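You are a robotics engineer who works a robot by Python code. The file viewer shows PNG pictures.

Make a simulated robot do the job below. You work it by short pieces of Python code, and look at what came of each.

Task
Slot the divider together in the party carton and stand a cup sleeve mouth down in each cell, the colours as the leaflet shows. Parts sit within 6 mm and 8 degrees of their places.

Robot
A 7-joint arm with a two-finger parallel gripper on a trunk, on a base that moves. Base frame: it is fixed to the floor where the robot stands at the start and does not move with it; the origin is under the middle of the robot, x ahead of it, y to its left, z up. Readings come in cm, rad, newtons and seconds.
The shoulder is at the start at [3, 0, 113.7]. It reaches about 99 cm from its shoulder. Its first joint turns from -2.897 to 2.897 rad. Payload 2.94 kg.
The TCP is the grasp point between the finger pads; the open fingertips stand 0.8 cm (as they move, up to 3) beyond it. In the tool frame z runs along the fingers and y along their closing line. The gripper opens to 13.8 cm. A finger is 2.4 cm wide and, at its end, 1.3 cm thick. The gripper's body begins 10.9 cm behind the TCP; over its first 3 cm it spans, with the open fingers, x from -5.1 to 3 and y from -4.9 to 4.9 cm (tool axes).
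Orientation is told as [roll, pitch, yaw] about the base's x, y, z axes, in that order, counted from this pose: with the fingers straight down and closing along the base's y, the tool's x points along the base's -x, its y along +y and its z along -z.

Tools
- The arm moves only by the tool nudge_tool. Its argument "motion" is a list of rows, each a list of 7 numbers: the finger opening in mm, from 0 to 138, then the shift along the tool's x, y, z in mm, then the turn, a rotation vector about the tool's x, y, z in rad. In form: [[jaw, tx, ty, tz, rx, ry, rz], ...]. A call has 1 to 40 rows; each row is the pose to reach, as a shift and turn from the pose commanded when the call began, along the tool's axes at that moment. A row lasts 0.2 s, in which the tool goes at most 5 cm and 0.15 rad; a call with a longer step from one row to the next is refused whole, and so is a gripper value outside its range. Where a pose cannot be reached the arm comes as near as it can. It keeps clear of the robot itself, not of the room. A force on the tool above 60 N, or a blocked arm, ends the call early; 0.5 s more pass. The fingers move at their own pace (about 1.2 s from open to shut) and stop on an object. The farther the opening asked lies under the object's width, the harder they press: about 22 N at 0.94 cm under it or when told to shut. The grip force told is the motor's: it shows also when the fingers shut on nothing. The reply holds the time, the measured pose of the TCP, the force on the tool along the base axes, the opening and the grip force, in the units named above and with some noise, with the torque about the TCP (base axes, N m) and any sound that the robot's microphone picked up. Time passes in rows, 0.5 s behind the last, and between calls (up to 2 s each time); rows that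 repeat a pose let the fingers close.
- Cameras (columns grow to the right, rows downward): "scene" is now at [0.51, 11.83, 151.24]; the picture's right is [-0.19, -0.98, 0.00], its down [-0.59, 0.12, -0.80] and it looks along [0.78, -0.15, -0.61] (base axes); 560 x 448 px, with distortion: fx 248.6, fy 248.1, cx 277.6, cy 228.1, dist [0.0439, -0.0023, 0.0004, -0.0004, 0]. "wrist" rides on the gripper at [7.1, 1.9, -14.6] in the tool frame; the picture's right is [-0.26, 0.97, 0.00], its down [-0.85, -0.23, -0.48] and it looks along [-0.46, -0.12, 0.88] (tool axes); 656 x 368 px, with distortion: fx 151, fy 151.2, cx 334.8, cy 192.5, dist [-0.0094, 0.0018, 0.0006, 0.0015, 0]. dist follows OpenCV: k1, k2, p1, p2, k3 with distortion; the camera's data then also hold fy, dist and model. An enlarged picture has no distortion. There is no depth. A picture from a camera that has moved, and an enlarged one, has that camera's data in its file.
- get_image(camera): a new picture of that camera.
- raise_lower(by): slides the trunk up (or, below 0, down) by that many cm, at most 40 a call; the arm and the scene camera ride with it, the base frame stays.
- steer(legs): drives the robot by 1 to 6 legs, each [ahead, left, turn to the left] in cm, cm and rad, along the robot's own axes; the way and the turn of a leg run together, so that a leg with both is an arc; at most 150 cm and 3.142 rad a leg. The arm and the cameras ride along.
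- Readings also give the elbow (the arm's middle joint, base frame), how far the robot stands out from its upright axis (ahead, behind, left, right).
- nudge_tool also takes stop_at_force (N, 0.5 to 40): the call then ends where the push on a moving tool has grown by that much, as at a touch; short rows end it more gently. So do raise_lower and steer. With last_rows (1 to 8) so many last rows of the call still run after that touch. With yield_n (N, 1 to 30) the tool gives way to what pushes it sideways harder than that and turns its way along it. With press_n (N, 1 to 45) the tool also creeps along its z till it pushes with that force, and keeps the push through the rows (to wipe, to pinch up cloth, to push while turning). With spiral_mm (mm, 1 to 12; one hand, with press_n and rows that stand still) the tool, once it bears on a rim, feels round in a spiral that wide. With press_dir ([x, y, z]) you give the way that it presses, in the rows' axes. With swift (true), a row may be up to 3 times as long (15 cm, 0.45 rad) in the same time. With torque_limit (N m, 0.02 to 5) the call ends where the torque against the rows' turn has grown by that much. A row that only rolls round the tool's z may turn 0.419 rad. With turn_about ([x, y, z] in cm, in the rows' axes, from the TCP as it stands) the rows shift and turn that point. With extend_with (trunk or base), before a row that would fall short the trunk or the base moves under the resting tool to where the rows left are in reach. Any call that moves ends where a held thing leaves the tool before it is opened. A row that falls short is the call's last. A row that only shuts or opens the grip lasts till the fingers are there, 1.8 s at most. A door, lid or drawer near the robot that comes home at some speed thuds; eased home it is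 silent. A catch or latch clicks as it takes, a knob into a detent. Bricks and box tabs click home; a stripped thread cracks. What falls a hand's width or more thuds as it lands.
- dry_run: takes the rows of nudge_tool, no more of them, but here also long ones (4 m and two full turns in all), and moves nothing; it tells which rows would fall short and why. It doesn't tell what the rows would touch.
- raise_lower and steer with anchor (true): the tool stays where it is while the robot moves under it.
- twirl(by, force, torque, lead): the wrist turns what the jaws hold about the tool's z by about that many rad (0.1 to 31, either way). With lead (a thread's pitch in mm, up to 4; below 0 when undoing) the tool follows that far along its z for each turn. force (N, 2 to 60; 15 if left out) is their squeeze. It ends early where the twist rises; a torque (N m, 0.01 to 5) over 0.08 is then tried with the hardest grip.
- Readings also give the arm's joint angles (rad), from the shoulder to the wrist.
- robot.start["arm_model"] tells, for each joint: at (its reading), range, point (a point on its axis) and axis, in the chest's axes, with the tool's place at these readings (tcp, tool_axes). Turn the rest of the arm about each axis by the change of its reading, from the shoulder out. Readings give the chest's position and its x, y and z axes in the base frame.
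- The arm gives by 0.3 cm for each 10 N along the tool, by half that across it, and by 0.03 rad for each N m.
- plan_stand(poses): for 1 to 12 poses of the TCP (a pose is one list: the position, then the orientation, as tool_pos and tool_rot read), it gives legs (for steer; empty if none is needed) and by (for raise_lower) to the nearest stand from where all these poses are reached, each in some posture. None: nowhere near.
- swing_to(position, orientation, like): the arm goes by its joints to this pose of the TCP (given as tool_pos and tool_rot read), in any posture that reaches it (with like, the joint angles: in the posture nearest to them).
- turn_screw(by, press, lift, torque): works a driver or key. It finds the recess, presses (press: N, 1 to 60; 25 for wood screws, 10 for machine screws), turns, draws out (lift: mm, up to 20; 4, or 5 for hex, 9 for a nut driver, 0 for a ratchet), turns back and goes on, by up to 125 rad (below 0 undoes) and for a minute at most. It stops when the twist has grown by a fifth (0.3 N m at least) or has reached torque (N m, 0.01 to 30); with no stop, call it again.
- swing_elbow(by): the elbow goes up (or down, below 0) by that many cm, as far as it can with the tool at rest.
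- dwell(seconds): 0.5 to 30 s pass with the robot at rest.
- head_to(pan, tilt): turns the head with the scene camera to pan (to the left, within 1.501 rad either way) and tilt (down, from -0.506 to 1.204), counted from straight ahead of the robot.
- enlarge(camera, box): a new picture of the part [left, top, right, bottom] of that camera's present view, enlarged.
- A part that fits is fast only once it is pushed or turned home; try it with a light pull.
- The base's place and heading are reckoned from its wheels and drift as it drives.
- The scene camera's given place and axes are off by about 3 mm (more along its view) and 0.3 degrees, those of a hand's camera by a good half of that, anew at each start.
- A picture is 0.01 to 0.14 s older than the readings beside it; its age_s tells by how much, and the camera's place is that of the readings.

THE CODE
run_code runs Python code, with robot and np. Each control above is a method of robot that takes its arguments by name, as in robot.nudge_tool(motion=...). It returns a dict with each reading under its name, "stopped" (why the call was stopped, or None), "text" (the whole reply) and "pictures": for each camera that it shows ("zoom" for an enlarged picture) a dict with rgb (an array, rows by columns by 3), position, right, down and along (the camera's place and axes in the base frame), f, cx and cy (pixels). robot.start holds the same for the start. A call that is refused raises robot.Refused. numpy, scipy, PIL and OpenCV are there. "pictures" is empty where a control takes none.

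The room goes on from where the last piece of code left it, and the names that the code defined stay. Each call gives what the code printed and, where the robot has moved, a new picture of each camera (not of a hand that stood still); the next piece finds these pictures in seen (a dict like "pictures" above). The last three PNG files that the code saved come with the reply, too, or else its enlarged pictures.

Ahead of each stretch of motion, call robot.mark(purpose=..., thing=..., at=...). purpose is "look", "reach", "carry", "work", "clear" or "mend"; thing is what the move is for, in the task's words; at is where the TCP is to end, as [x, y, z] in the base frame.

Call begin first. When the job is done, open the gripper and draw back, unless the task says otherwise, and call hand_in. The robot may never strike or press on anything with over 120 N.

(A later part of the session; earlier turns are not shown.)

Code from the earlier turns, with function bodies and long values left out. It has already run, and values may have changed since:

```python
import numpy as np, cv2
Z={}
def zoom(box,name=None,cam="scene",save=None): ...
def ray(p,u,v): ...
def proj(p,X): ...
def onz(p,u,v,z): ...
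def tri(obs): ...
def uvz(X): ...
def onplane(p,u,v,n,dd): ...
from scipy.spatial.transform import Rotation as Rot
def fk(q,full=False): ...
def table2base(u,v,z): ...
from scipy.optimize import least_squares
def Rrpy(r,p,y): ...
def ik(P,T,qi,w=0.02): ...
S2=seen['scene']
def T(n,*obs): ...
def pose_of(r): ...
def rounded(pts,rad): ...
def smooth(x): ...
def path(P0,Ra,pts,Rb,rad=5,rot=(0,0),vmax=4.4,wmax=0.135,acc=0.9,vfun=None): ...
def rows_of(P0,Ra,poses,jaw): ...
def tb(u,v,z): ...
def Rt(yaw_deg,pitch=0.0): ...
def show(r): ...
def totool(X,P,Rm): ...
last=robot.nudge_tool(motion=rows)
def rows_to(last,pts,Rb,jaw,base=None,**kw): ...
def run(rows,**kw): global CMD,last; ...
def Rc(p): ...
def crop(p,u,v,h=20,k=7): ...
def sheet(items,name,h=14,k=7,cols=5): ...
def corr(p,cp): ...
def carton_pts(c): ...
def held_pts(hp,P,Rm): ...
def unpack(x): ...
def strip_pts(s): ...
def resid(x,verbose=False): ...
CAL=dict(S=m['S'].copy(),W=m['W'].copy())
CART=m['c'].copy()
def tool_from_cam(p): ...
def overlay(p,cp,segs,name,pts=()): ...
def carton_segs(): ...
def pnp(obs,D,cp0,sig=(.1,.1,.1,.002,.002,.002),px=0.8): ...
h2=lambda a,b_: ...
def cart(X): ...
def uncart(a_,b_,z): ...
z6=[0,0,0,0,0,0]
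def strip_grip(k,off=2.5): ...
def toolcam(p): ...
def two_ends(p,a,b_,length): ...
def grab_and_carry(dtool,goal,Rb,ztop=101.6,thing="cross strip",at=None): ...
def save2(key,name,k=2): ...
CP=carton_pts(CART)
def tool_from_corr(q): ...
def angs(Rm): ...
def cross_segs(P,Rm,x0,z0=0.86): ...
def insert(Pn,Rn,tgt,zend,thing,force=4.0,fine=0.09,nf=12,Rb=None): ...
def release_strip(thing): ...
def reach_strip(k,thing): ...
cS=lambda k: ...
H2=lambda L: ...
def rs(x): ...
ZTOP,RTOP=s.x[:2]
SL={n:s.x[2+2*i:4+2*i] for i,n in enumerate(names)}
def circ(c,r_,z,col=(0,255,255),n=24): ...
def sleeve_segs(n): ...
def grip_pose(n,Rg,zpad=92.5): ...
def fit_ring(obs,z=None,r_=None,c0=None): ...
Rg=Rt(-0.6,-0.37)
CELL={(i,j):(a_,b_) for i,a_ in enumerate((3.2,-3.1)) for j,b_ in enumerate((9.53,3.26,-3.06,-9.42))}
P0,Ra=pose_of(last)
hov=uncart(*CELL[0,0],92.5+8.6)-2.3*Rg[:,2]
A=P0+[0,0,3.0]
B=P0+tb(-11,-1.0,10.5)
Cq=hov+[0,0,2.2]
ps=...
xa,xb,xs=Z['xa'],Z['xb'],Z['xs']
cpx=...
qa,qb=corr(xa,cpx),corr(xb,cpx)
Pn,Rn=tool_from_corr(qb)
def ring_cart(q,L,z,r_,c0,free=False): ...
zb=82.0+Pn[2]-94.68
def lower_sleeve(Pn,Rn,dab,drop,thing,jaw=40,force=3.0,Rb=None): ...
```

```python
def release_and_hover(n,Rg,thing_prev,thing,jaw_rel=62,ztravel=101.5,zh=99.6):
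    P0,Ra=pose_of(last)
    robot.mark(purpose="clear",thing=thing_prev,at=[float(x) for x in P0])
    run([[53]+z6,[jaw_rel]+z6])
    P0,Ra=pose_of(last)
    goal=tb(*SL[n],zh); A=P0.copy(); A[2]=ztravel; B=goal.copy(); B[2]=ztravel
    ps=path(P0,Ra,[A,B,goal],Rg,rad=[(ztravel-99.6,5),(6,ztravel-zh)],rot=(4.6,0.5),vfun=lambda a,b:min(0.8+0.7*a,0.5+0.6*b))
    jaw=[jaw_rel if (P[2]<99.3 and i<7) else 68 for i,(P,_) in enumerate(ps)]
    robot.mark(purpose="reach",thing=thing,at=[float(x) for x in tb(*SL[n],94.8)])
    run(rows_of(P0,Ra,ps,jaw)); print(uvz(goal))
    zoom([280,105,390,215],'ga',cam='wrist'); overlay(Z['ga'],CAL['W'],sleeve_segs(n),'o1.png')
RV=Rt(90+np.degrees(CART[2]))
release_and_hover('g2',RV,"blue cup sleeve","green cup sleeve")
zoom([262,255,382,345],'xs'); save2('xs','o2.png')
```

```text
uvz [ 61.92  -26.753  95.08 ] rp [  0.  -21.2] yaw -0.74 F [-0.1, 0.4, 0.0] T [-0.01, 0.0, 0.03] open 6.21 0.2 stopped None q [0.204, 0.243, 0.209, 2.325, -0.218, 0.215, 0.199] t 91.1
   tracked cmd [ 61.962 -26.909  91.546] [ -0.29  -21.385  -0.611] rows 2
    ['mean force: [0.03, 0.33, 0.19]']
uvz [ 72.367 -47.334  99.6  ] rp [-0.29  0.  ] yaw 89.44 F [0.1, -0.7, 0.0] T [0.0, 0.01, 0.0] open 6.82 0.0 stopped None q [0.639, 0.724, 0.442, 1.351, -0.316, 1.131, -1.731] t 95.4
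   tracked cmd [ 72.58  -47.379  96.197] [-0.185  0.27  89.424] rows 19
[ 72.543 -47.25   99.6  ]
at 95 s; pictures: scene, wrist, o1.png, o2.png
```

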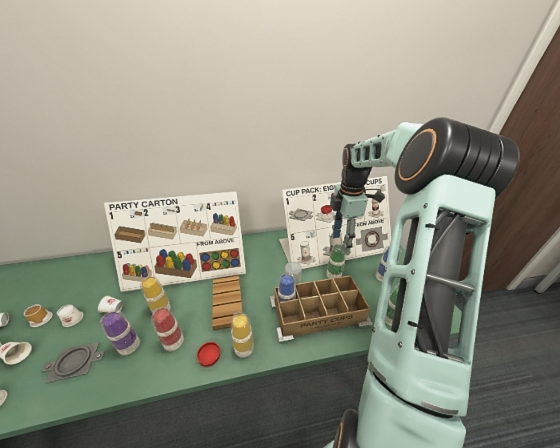

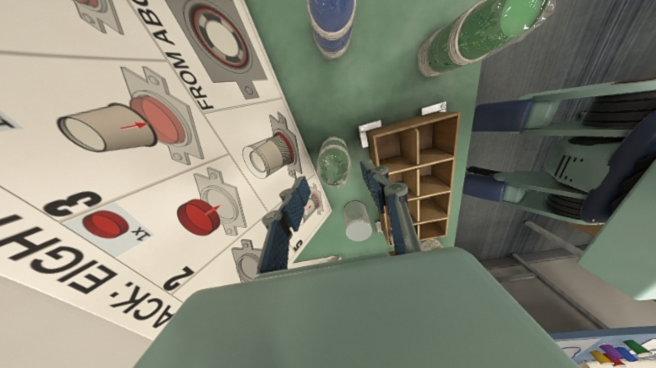

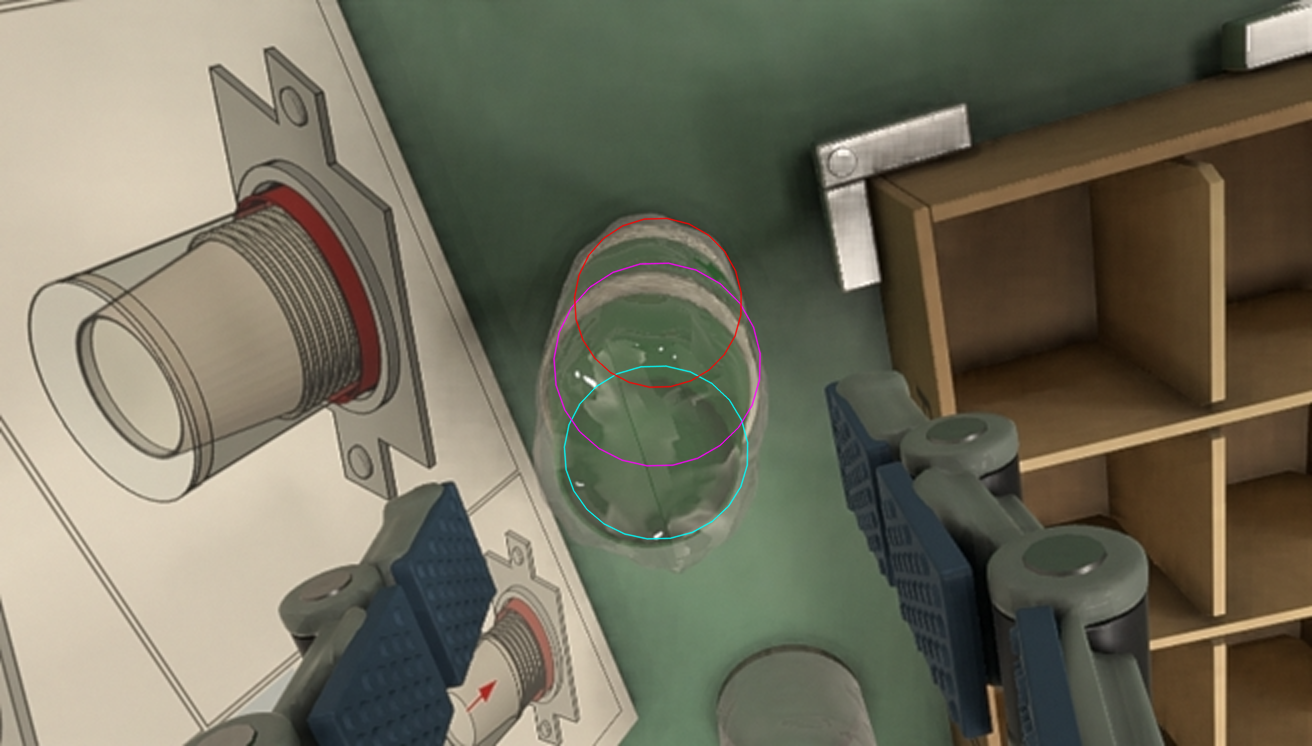

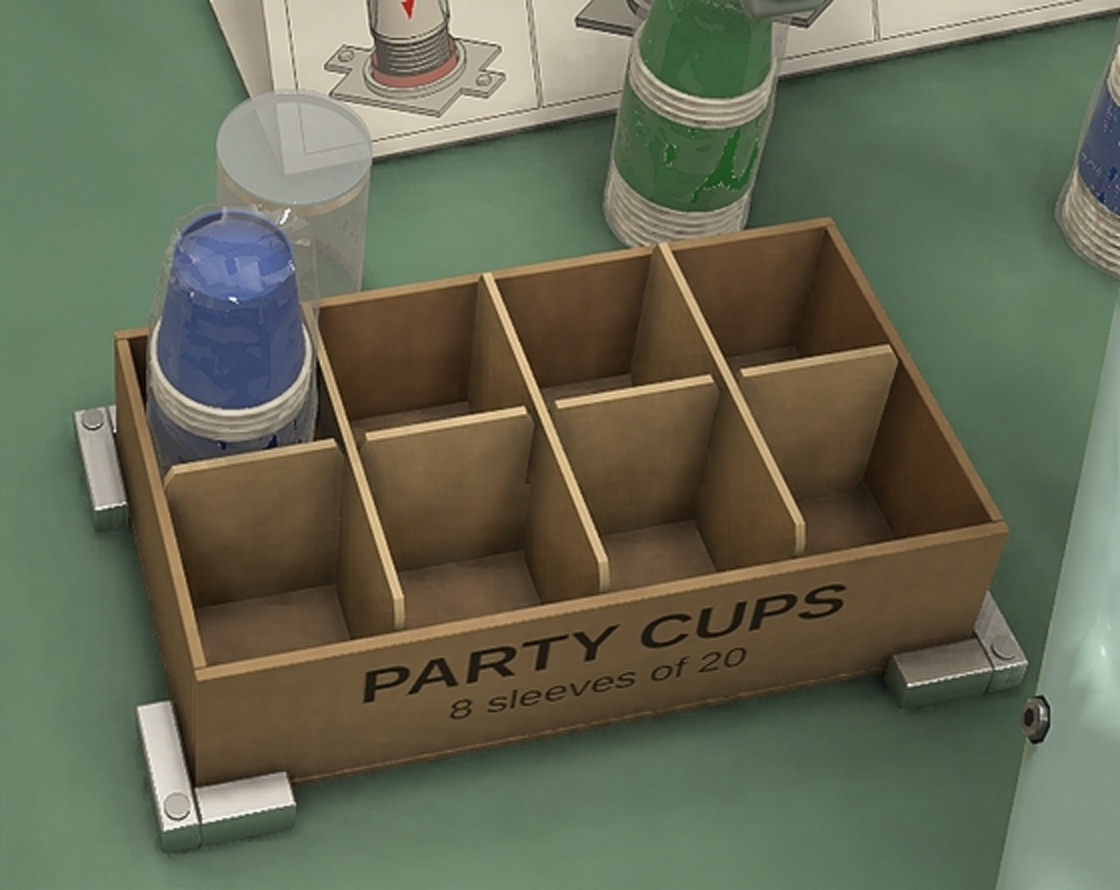

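```python
def sleeve_in_tool(n,shift):
    P0,Ra=pose_of(last)
    uv=proj(corr(Z['ga'],CAL['W']),tb(*SL[n],ZTOP))[0]+np.array(shift)/2
    o,d_=ray(toolcam(Z['ga']),*uv); o=P0+Ra@o; d_=Ra@d_
    X=o+d_*(ZTOP-o[2])/d_[2]; print('sleeve',uvz(X),'in tool',totool(X,P0,Ra)); return X
ZG=94.8
def pick(X,Rg,thing):
    P0,Ra=pose_of(last); g=X.copy(); g[2]=ZG; top=g.copy(); top[2]=P0[2]-1.3
    rows,ps=rows_to(last,[top,g],Rg,68,rad=0.9,rot=(0,2),vmax=1.6,acc=0.6)
    rows[-1][0]=60; rows+=[[40]+rows[-1][1:],[40]+rows[-1][1:]]
    robot.mark(purpose="reach",thing=thing,at=[float(x) for x in g])
    r=run(rows); assert 4.5<r['opening']<5.3 and r['finger_force']>6; return r
def carry(cell,Rb,thing,ztop,via=(),rad=None,zh=8.6):
    P0,Ra=pose_of(last); hov=uncart(*CELL[cell],ZG+zh)
    A=P0.copy(); A[2]=ztop; B=hov.copy(); B[2]=ztop
    if rad is None: rad=[(4,6)]+[6]*len(via)+[(5,min(4,ztop-hov[2]))]
    ps=path(P0,Ra,[A,*via,B,hov],Rb,rad=rad,rot=(3,3),vmax=4.0,acc=0.8,vfun=lambda a,b:min(0.8+0.7*a,0.4+0.6*b))
    robot.mark(purpose="carry",thing=thing,at=[float(x) for x in hov-[0,0,zh-0.3]])
    r=run(rows_of(P0,Ra,ps,40)); print('cart',cart(pose_of(r)[0]),angs(pose_of(r)[1])); return r
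def look_cell(cell,sbox=None):
    q=corr(seen['wrist'] if False else last['pictures']['wrist'],CAL['W'])
    uv=proj(q,np.array([CP[k] for k in ('oFL','oFR','oBL','oBR')])); lo=np.maximum(uv.min(0)-10,0); hi=np.minimum(uv.max(0)+10,[656,368])
    zoom([int(lo[0]),int(lo[1]),int(hi[0]),int(hi[1])],'xa',cam='wrist'); zoom([285,100,385,200],'xb',cam='wrist')
    c_=proj(corr(last['pictures']['scene'],CAL['S']),uncart(*CELL[cell],92))[0]
    zoom([int(c_[0]-37),int(c_[1]-32),int(c_[0]+37),int(c_[1]+28)],'xs')
    save2('xa','o1.png'); save2('xb','o2.png'); save2('xs','o3.png')
X=sleeve_in_tool('g2',(-5,3))
pick(X,RV,"green cup sleeve")
CELL={(i,j):(a_,b_) for i,a_ in enumerate((3.2,-3.1)) for j,b_ in enumerate((9.5,3.23,-3.11,-9.45))}
carry((0,1),RV,"green cup sleeve",105.2,rad=[(2.6,5),(5,1.8)])
look_cell((0,1))
```

```text
sleeve [ 72.405 -47.403  95.069] in tool [ 0.069 -0.016  4.531]
uvz [ 72.362 -47.429  94.78 ] rp [ 0.23 -0.11] yaw 89.27 F [-0.2, 0.6, 1.2] T [-0.05, -0.02, -0.02] open 4.8 13.2 stopped None q [0.627, 0.789, 0.419, 1.381, -0.339, 1.049, -1.716] t 97.9
   tracked cmd [ 72.609 -47.47   91.397] [ 0.101  0.27  89.381] rows 8
    ['mean force: [-0.23, -0.05, 0.32]']
uvz [ 62.442 -33.176 103.42 ] rp [ 0.17 -0.06] yaw 89.38 F [-0.4, 0.2, 0.1] T [0.05, 0.05, 0.01] open 4.8 13.5 stopped None q [0.585, 0.335, 0.522, 1.855, -0.195, 1.005, -1.552] t 101.4
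   tracked cmd [ 62.588 -33.239  99.9  ] [-0.127  0.385 89.511] rows 16
cart [  3.254   3.29  103.42 ] [ 0.172 -0.057 89.985]
Traceback (most recent call last):
  File "code64", line 32, in <module>
    look_cell((0,1))
    ~~~~~~~~~^^^^^^^
  File "code64", line 22, in look_cell
    q=corr(seen['wrist'] if False else last['pictures']['wrist'],CAL['W'])
                                       ~~~~~~~~~~~~~~~~^^^^^^^^^
KeyError: 'wrist'
at 101 s; pictures: scene, wrist
```

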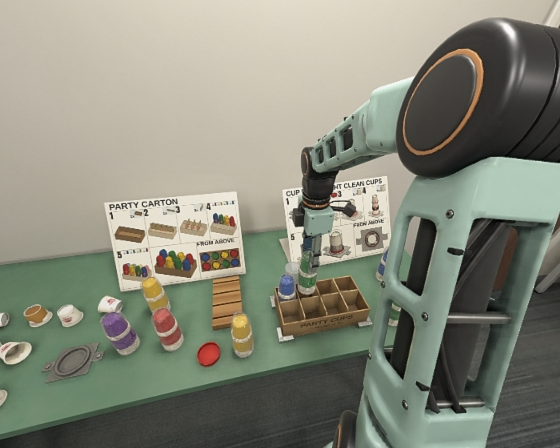

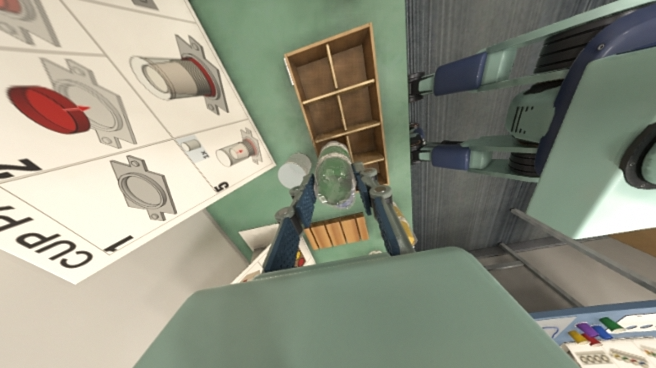

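```python
def divider_segs(col=(255,255,0)):
    sg=[(uncart(0.12,-12.1,89.6),uncart(0.17,12.2,89.6),col)]
    for b_ in (-6.29,0.07,6.4): sg.append((uncart(-5.7,b_,89.6),uncart(5.75,b_,89.6),col))
    D=carton_pts(CART); o=['FL','FR','BR','BL']
    return sg+[(D['i'+o[i]],D['i'+o[(i+1)%4]],col) for i in range(4)]
def look_cell(cell):
    P0,Ra=pose_of(last)
    zoom([280,95,390,210],'xb',cam='wrist')
    c_=proj(corr(S2,CAL['S']),uncart(*CELL[cell],92))[0]
    zoom([int(c_[0]-37),int(c_[1]-32),int(c_[0]+37),int(c_[1]+28)],'xs')
    def rings(P,Rm):
        a=np.linspace(0,2*np.pi,37); out=[]
        for r_,z,col in ((2.7,ZG-82.1,(255,0,0)),(RTOP,ZG-ZTOP,(0,255,255))):
            X=[P+Rm@np.array([r_*np.cos(t),r_*np.sin(t),z]) for t in a]; out+=[(X[i],X[i+1],col) for i in range(36)]
        return out
    Pc,Rcm=tool_from_corr(corr(Z['xb'],CAL['W'])); print('tcp by camera reading',cart(Pc),angs(Rcm))
    overlay(Z['xb'],CAL['W'],divider_segs()+rings(Pc,Rcm),'o1.png'); overlay(Z['xs'],CAL['S'],divider_segs()+rings(P0,Ra),'o2.png')
    return Pc,Rcm
Pc,Rcm=look_cell((0,1))
```

```text
tcp by camera reading [  3.297   3.304 103.342] [ 0.113  0.037 89.947]
at 101 s; pictures: o1.png, o2.png
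```

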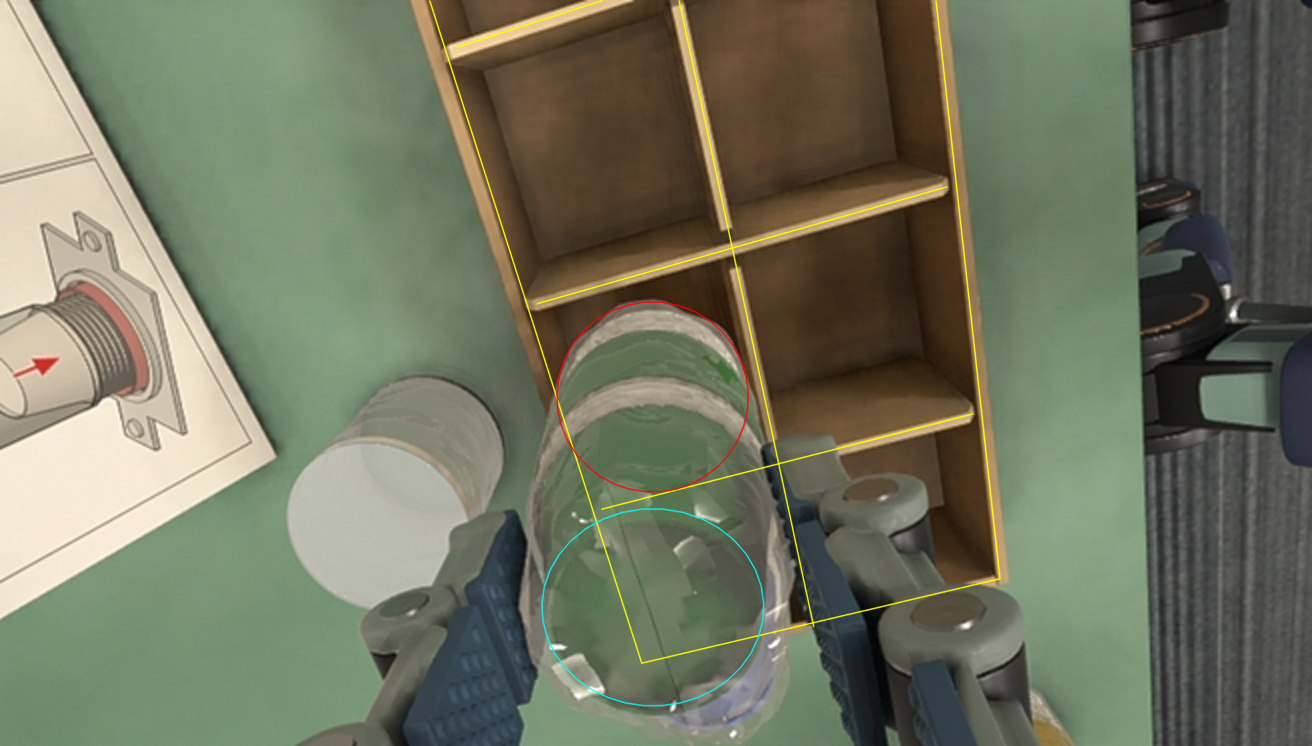

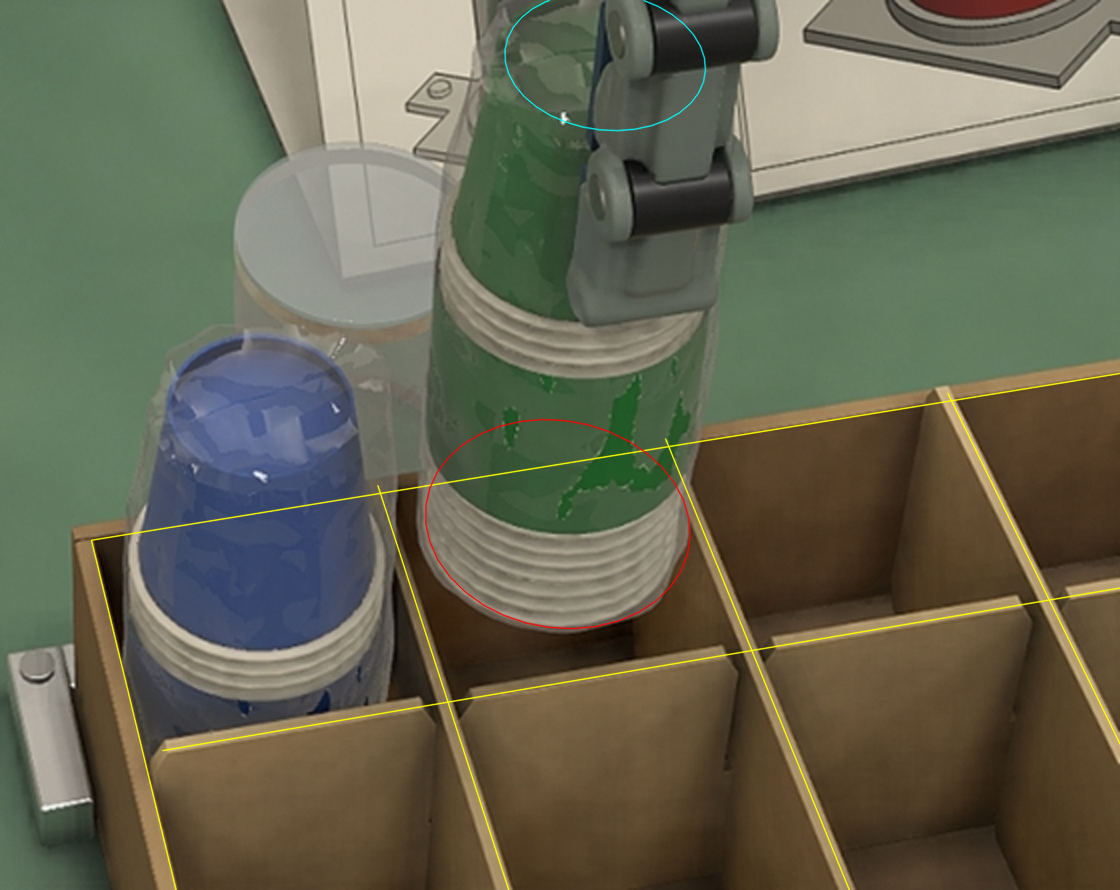

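```python
def lower_cell(cell,thing,Pest,Rb):
    P0,Ra=pose_of(last); c_=cart(Pest)
    r=lower_sleeve(P0,Ra,(CELL[cell][0]-c_[0],CELL[cell][1]-c_[1]),P0[2]-(ZG+0.35),thing,Rb=Rb)
    assert r['stopped'] and abs(r['tool_pos'][2]-(ZG+0.35))<0.4, 'not seated as expected'
    return r
lower_cell((0,1),"green cup sleeve",uncart(3.24,3.31,103.4),RV)
release_and_hover('y2',RV,"green cup sleeve","yellow cup sleeve")
zoom([262,255,382,345],'xs'); save2('xs','o2.png')
```

```text
uvz [ 62.311 -33.372  95.36 ] rp [-0.57  0.11] yaw 89.44 F [0.5, -0.4, -0.1] T [-0.04, -0.03, -0.04] open 4.8 13.2 stopped stopped in row 17: the force on the tool changed by as much as was asked; the commanded pose now lies on the row's line, as far along as the tool got q [0.557, 0.463, 0.492, 1.953, -0.307, 0.789, -1.463] t 106.5
   tracked cmd [ 62.594 -33.388  90.981] [-0.299  0.443 89.525] rows 21
    ["stopped in row 17: the force on the tool changed by as much as was asked; the commanded pose now lies on the row's line, as far along as the tool got"]
cart [ 3.125  3.093 95.36 ] [-0.573  0.115 90.043] expected z 95.14999999999999
uvz [ 62.307 -33.381  95.33 ] rp [-0.57  0.11] yaw 89.44 F [-0.2, -0.1, 0.0] T [-0.01, 0.0, -0.01] open 6.19 0.0 stopped None q [0.559, 0.463, 0.492, 1.953, -0.305, 0.789, -1.463] t 107.5
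   tracked cmd [ 62.594 -33.388  90.981] [-0.299  0.443 89.525] rows 2
    ['mean force: [0.07, -0.04, 0.14]']
uvz [70.479 11.815 99.42 ] rp [0.06 0.29] yaw 89.55 F [-0.5, -0.4, 0.0] T [-0.05, 0.03, -0.02] open 6.81 0.0 stopped None q [-0.408, 0.941, 0.504, 0.976, -0.419, 1.316, -0.735] t 111.8
   tracked cmd [70.608 11.911 94.954] [ 0.274  0.328 89.482] rows 19
[70.368 11.882 99.6  ]
at 112 s; pictures: scene, wrist, o1.png, o2.png
```

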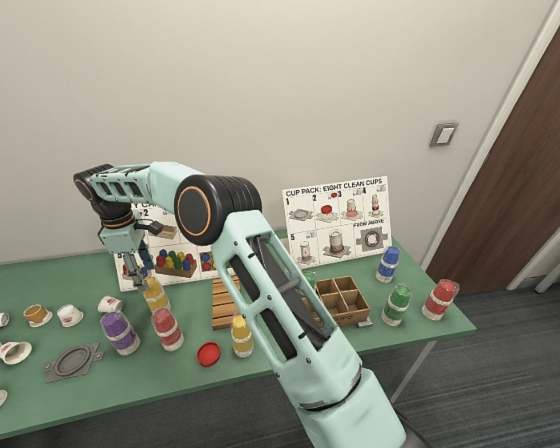

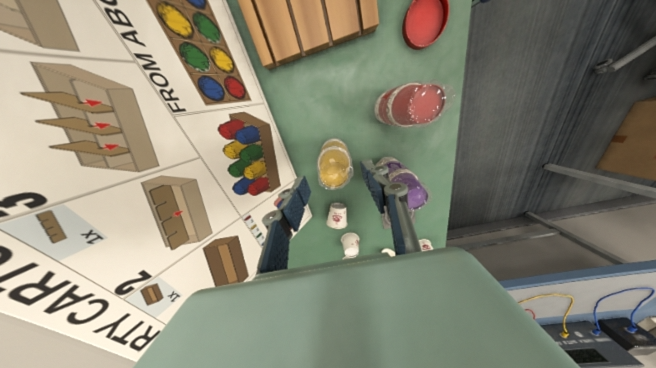

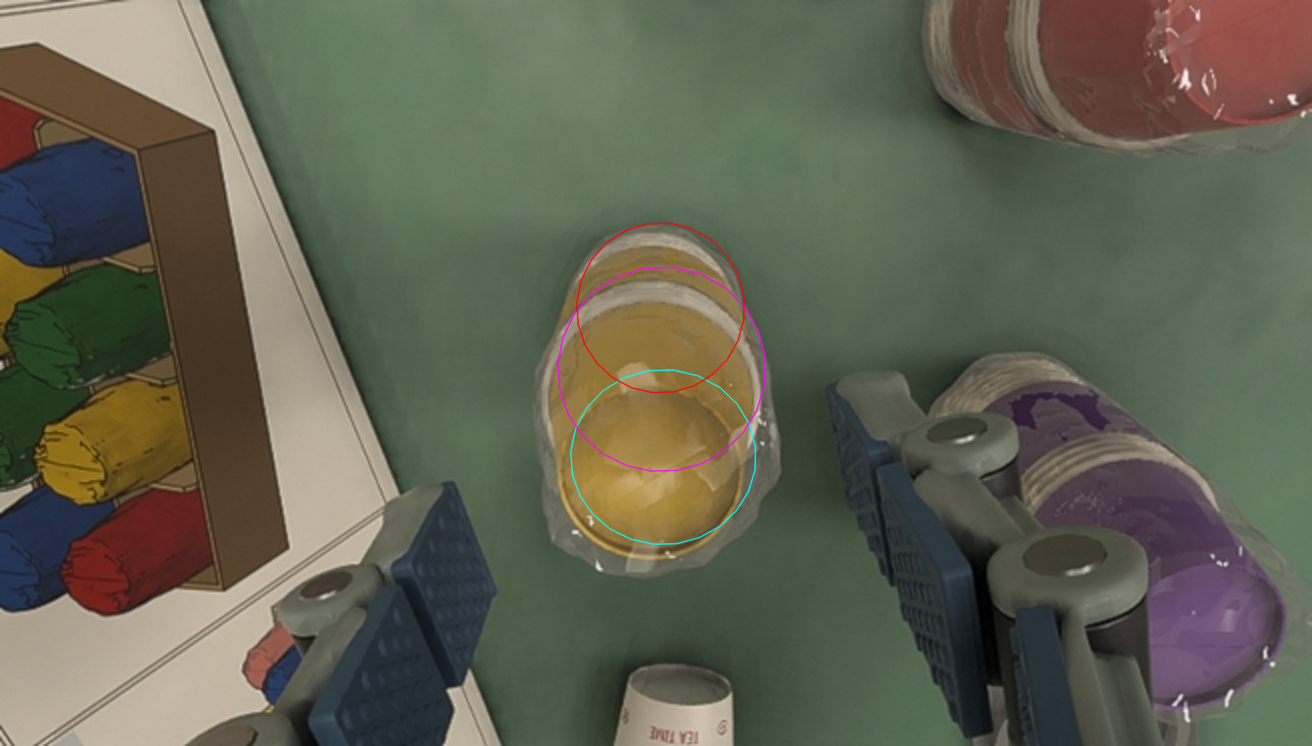

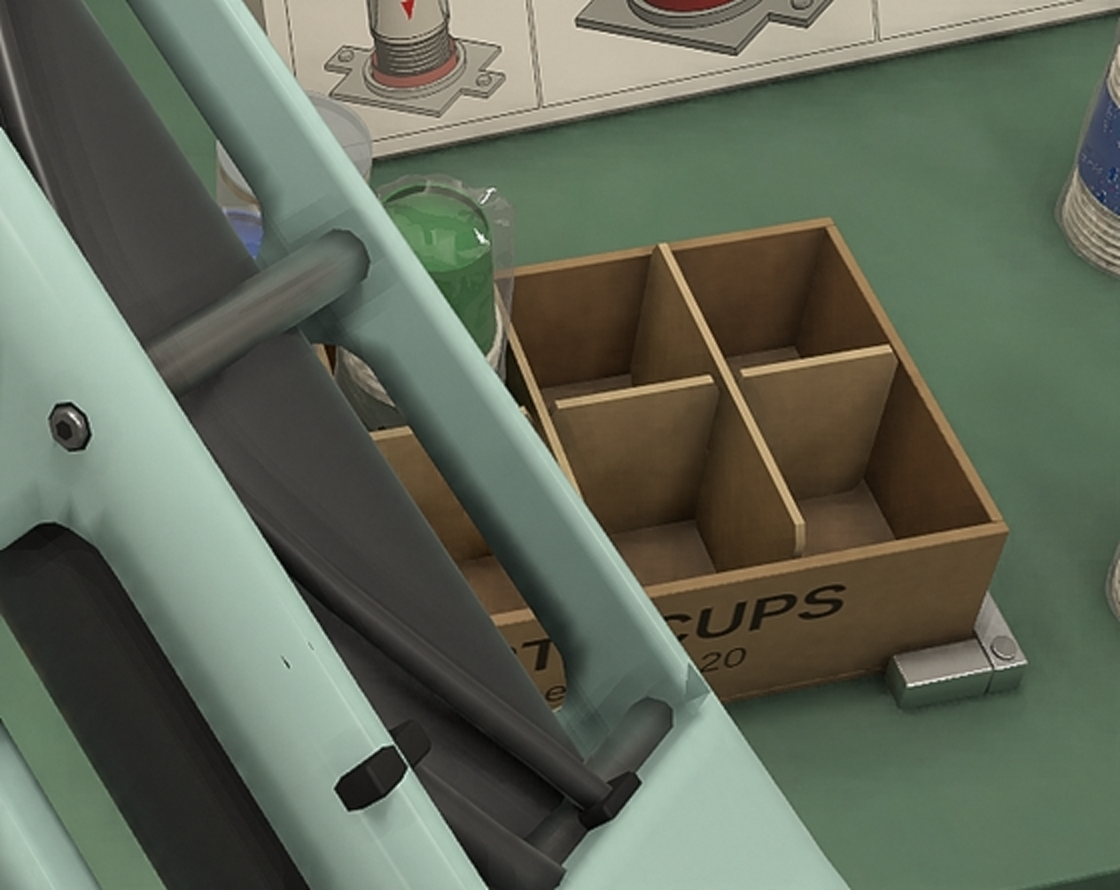

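```python
def carry2(cell,Rb,thing,vias,rad,zh=8.6,z1=4.0,rot=(3,7),ztop=None):
    P0,Ra=pose_of(last); hov=uncart(*CELL[cell],ZG+zh)
    A=P0+[0,0,z1]; B=hov.copy(); B[2]=ztop
    ps=path(P0,Ra,[A,*vias,B,hov],Rb,rad=rad,rot=rot,vmax=4.0,acc=0.8,vfun=lambda a,b:min(0.8+0.7*a,0.4+0.6*b))
    return P0,Ra,hov,ps
def clearance(ps,skip):
    """least gap between the carried sleeve and the other sleeves, and its lowest mouth height over the carton"""
    X=np.array([P for P,_ in ps]); X=np.concatenate([np.linspace(X[i],X[i+1],8) for i in range(len(X)-1)])
    best=(99,None)
    for n,c_ in OTHER.items():
        if n==skip: continue
        for P in X:
            zb=P[2]-(ZG-82.0); dxy=np.linalg.norm((P-c_)[:2]); rr=2.45 if zb>91.5 else 2.75
            gap=max(dxy-2.75-rr,zb-96.0)
            if gap<best[0]: best=(round(float(gap),2),n)
    over=[P[2]-(ZG-82.0) for P in X if abs(cart(P)[0])<6.5+2.8 and abs(cart(P)[1])<12.9+2.8]
    return best,min(over)
OTHER={n:tb(*SL[n],0) for n in ('y1','g1','r2','b2','r1','y2')}; OTHER['purple']=tb(60,18.7,0); OTHER['c00']=uncart(*CELL[0,0],0); OTHER['c01']=uncart(*CELL[0,1],0)
def go_carry(n,cell,Rb,thing,**kw):
    P0,Ra,hov,ps=carry2(cell,Rb,thing,**kw); cl=clearance(ps,n); print('clearance',cl,len(ps))
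    assert cl[0][0]>0.6 and cl[1]>90.4
    robot.mark(purpose="carry",thing=thing,at=[float(x) for x in hov-[0,0,8.25]])
    r=run(rows_of(P0,Ra,ps,40)); print('cart',cart(pose_of(r)[0]),angs(pose_of(r)[1]))
    OTHER.pop(n); OTHER['c%d%d'%cell]=uncart(*CELL[cell],0); return r
X=sleeve_in_tool('y2',(-11,12))
pick(X,RV,"yellow cup sleeve")
go_carry('y2',(0,2),RV,"yellow cup sleeve",vias=[tb(66.5,-12,110.2)],rad=[(3,5),9,(3.5,4)],z1=5,ztop=110.2)
Pc,Rcm=look_cell((0,2))
```

```text
sleeve [70.527 11.941 95.069] in tool [-0.148 -0.052  4.351]
uvz [70.439 12.067 94.67 ] rp [ 0.23 -0.06] yaw 89.38 F [-0.9, 0.2, 1.3] T [0.03, -0.02, 0.01] open 4.81 15.4 stopped None q [-0.408, 0.991, 0.49, 1.018, -0.428, 1.225, -0.724] t 113.9
   tracked cmd [70.639 12.033 90.334] [ 0.216  0.042 89.324] rows 8
    ['mean force: [0.07, 0.03, 1.03]']
clearance ((0.27, 'c01'), np.float64(90.6)) 23
Traceback (most recent call last):
  File "code67", line 28, in <module>
    go_carry('y2',(0,2),RV,"yellow cup sleeve",vias=[tb(66.5,-12,110.2)],rad=[(3,5),9,(3.5,4)],z1=5,ztop=110.2)
    ~~~~~~~~^^^^^^^^^^^^^^^^^^^^^^^^^^^^^^^^^^^^^^^^^^^^^^^^^^^^^^^^^^^^^^^^^^^^^^^^^^^^^^^^^^^^^^^^^^^^^^^^^^^
  File "code67", line 22, in go_carry
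    assert cl[0][0]>0.6 and cl[1]>90.4
           ^^^^^^^^^^^^^^^^^^^^^^^^^^^
AssertionError
at 114 s; pictures: scene, wrist
```

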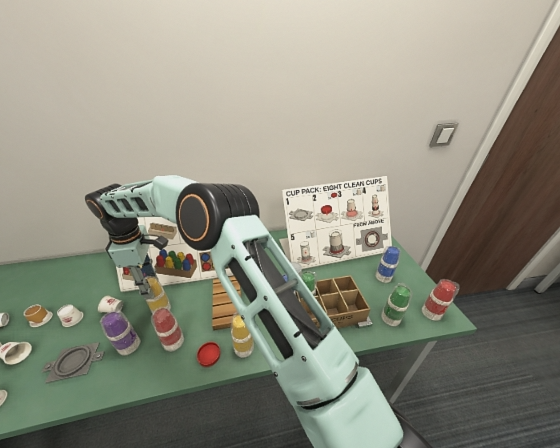

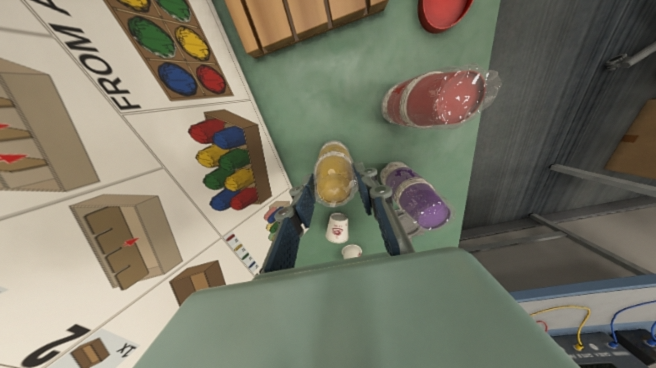

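```python
go_carry('y2',(0,2),RV,"yellow cup sleeve",vias=[tb(66.3,-14,111.2)],rad=[(3,5),10,(3.5,4)],z1=5,ztop=111.2)
Pc,Rcm=look_cell((0,2))
```

```text
clearance ((0.64, 'c01'), np.float64(90.6)) 23
uvz [ 62.303 -39.639 103.34 ] rp [0.34 0.06] yaw 89.38 F [-0.2, 0.6, 0.6] T [0.02, 0.0, 0.0] open 4.81 15.5 stopped None q [0.663, 0.365, 0.461, 1.806, -0.188, 1.018, -1.698] t 119.0
   tracked cmd [ 62.467 -39.585  99.152] [-0.013  0.1   89.339] rows 23
cart [  3.183  -3.174 103.34 ] [ 0.344  0.057 89.985]
tcp by camera reading [  3.342  -3.005 103.285] [ 0.165 -0.003 89.885]
at 119 s; pictures: scene, wrist, o1.png, o2.png
```

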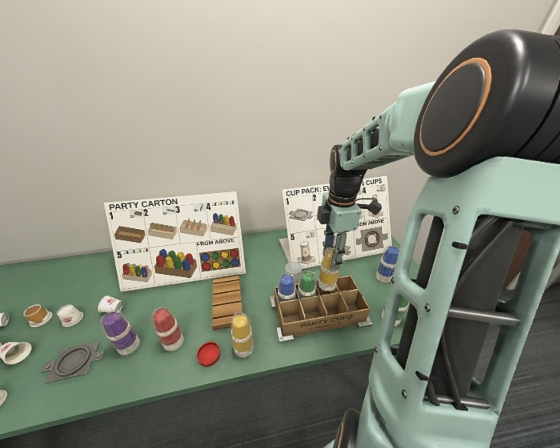

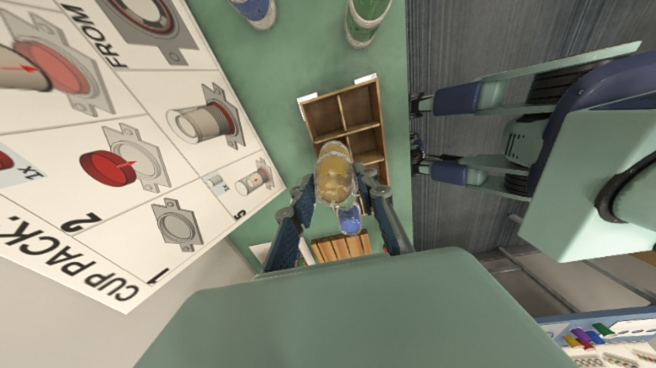

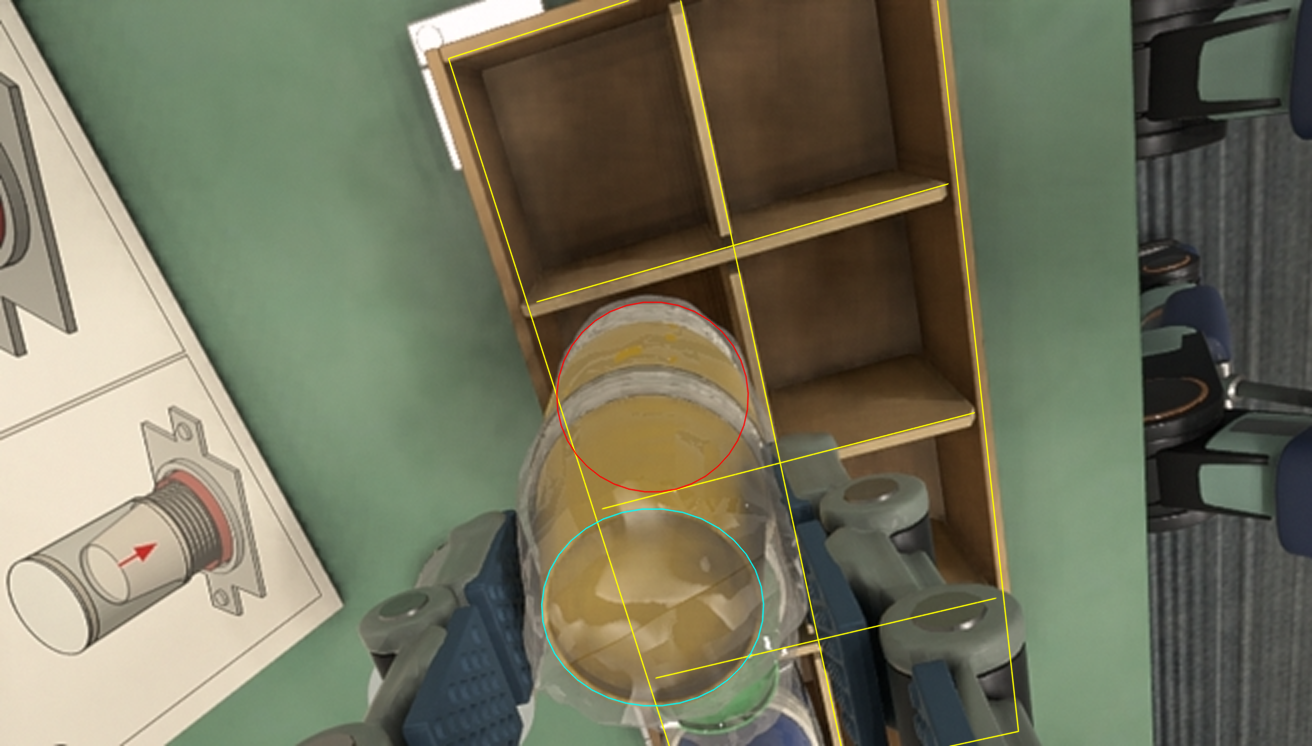

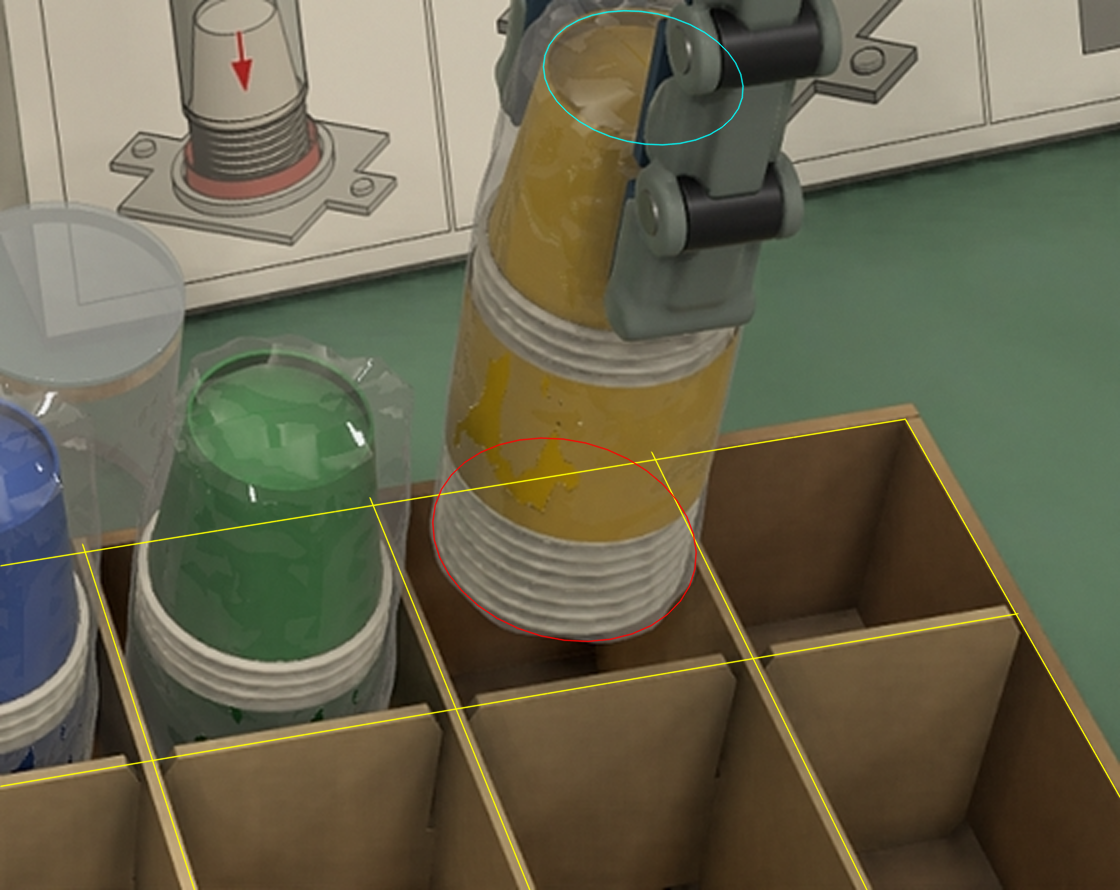

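```python
def Rhalf(Rb):
    Ra=pose_of(last)[1]; return Rot.from_rotvec(0.5*Rot.from_matrix(Rb@Ra.T).as_rotvec()).as_matrix()@Ra
lower_cell((0,2),"yellow cup sleeve",uncart(3.25,-3.24,103.4),Rhalf(RV))
RR=Rt(60)
release_and_hover('r2',RR,"yellow cup sleeve","red cup sleeve")
zoom([262,255,382,345],'xs'); save2('xs','o2.png')
```

```text
uvz [ 62.25  -39.392  95.06 ] rp [-0.23  0.11] yaw 89.5 F [0.8, 0.1, -0.6] T [0.01, -0.01, -0.04] open 4.81 16.0 stopped stopped in row 18: the force on the tool changed by as much as was asked; the commanded pose now lies on the row's line, as far along as the tool got q [0.62, 0.482, 0.415, 1.904, -0.262, 0.805, -1.634] t 124.2
   tracked cmd [ 62.473 -39.462  90.312] [-0.185  0.071 89.346] rows 21
    ["stopped in row 18: the force on the tool changed by as much as was asked; the commanded pose now lies on the row's line, as far along as the tool got"]
cart [ 3.127 -2.928 95.06 ] [-0.229  0.115 90.1  ] expected z 95.14999999999999
uvz [ 62.241 -39.442  95.05 ] rp [-0.23  0.11] yaw 89.5 F [-0.4, 0.0, 0.7] T [0.01, -0.04, -0.01] open 6.21 0.1 stopped None q [0.621, 0.482, 0.414, 1.904, -0.262, 0.805, -1.635] t 125.2
   tracked cmd [ 62.473 -39.462  90.312] [-0.185  0.071 89.346] rows 2
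    ['mean force: [0.16, 0.1, -0.1]']
uvz [ 51.648 -70.816  99.39 ] rp [ 0.46 -0.11] yaw 59.87 F [-1.0, -0.9, 0.5] T [0.01, -0.01, 0.03] open 6.76 0.0 stopped None q [1.049, 0.637, 0.195, 1.449, -0.133, 1.077, -1.88] t 128.6
   tracked cmd [ 51.934 -70.856  94.846] [ 0.06  -0.016 59.849] rows 16
[ 51.781 -70.861  99.6  ]
at 129 s; pictures: scene, wrist, o1.png, o2.png
```

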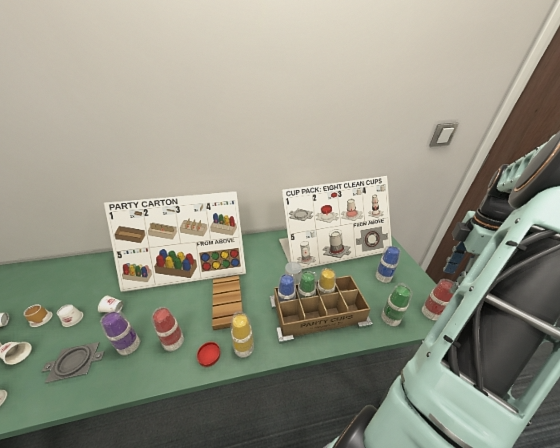

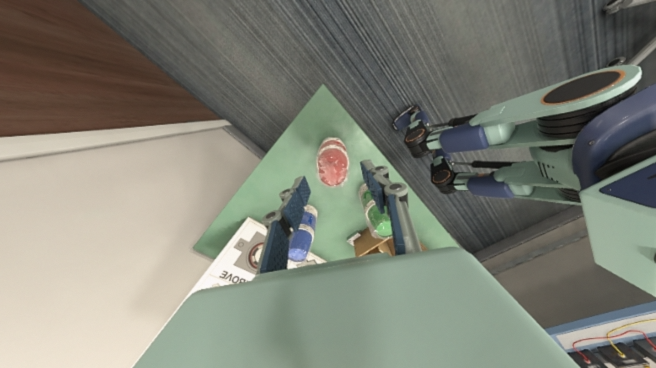

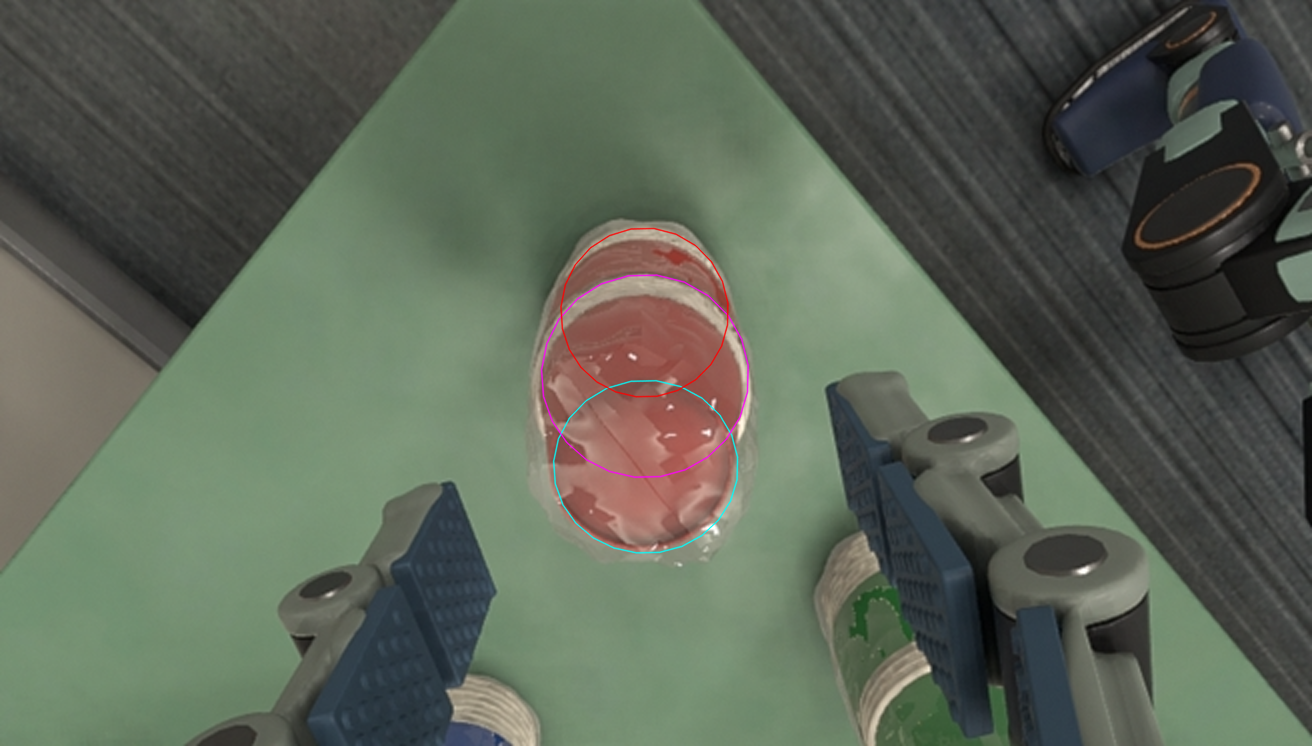

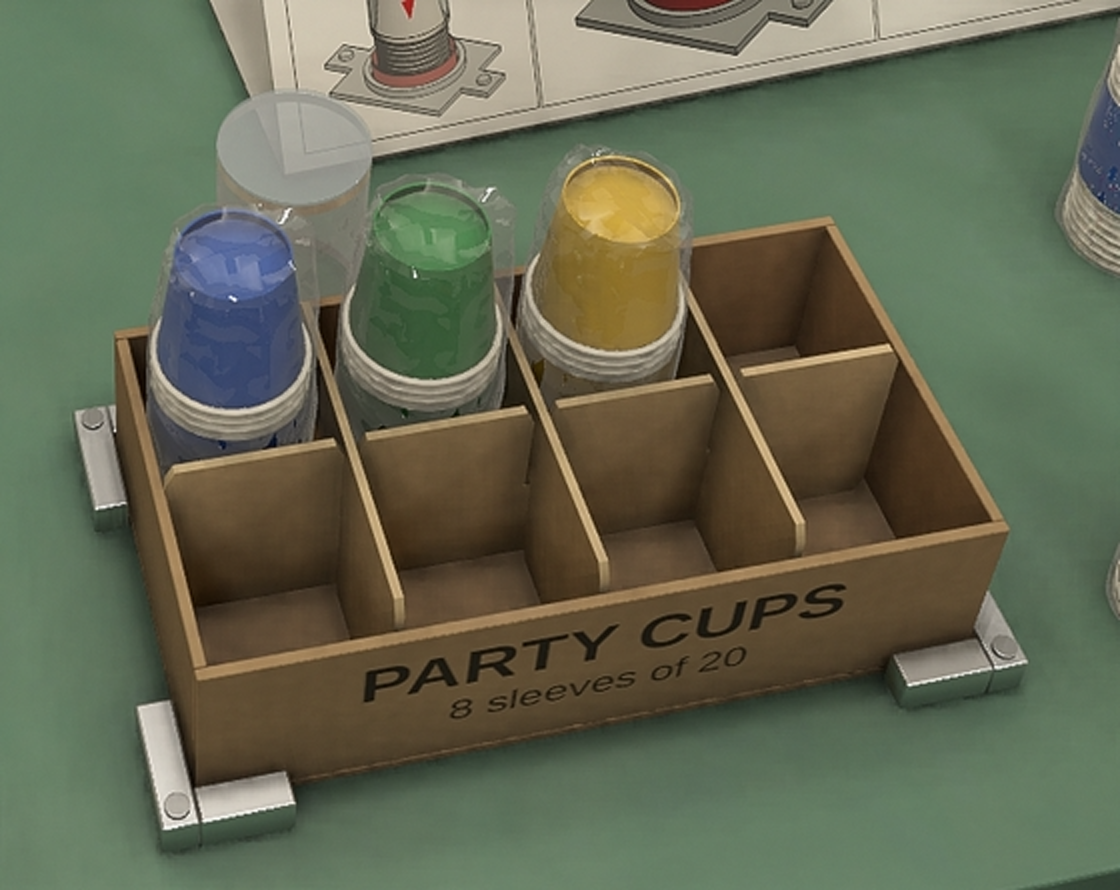

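```python
X=sleeve_in_tool('r2',(-3,-2))
pick(X,RR,"red cup sleeve")
go_carry('r2',(0,3),RV,"red cup sleeve",vias=[tb(60.2,-62.5,105.0)],rad=[(3,4),6,(5,1.6)],z1=5.5,ztop=105.0,rot=(4,3))
Pc,Rcm=look_cell((0,3))
```

```text
sleeve [ 51.798 -70.894  95.069] in tool [ 0.002 -0.203  4.32 ]
uvz [ 51.966 -70.856  94.94 ] rp [-0.17  0.23] yaw 59.93 F [-0.4, 0.1, -0.3] T [-0.02, 0.0, 0.02] open 4.76 13.8 stopped None q [1.04, 0.693, 0.187, 1.494, -0.147, 0.965, -1.868] t 130.8
   tracked cmd [ 52.107 -70.958  90.257] [-0.398  0.099 59.974] rows 8
    ['mean force: [-0.18, 0.36, 0.17]']
clearance ((0.84, 'c02'), np.float64(90.60000000000001)) 17
uvz [ 62.262 -45.99  103.65 ] rp [-0.4  -0.34] yaw 89.44 F [-1.0, 0.6, -0.5] T [-0.02, -0.03, -0.02] open 4.76 14.7 stopped None q [0.731, 0.405, 0.393, 1.73, -0.168, 1.038, -1.852] t 134.7
   tracked cmd [ 62.339 -46.009  98.764] [-0.261 -0.002 89.44 ] rows 17
cart [  3.209  -9.525 103.65 ] [-0.401 -0.344 90.043]
tcp by camera reading [  3.112  -9.469 103.527] [-0.431 -0.253 89.942]
at 135 s; pictures: scene, wrist, o1.png, o2.png
```

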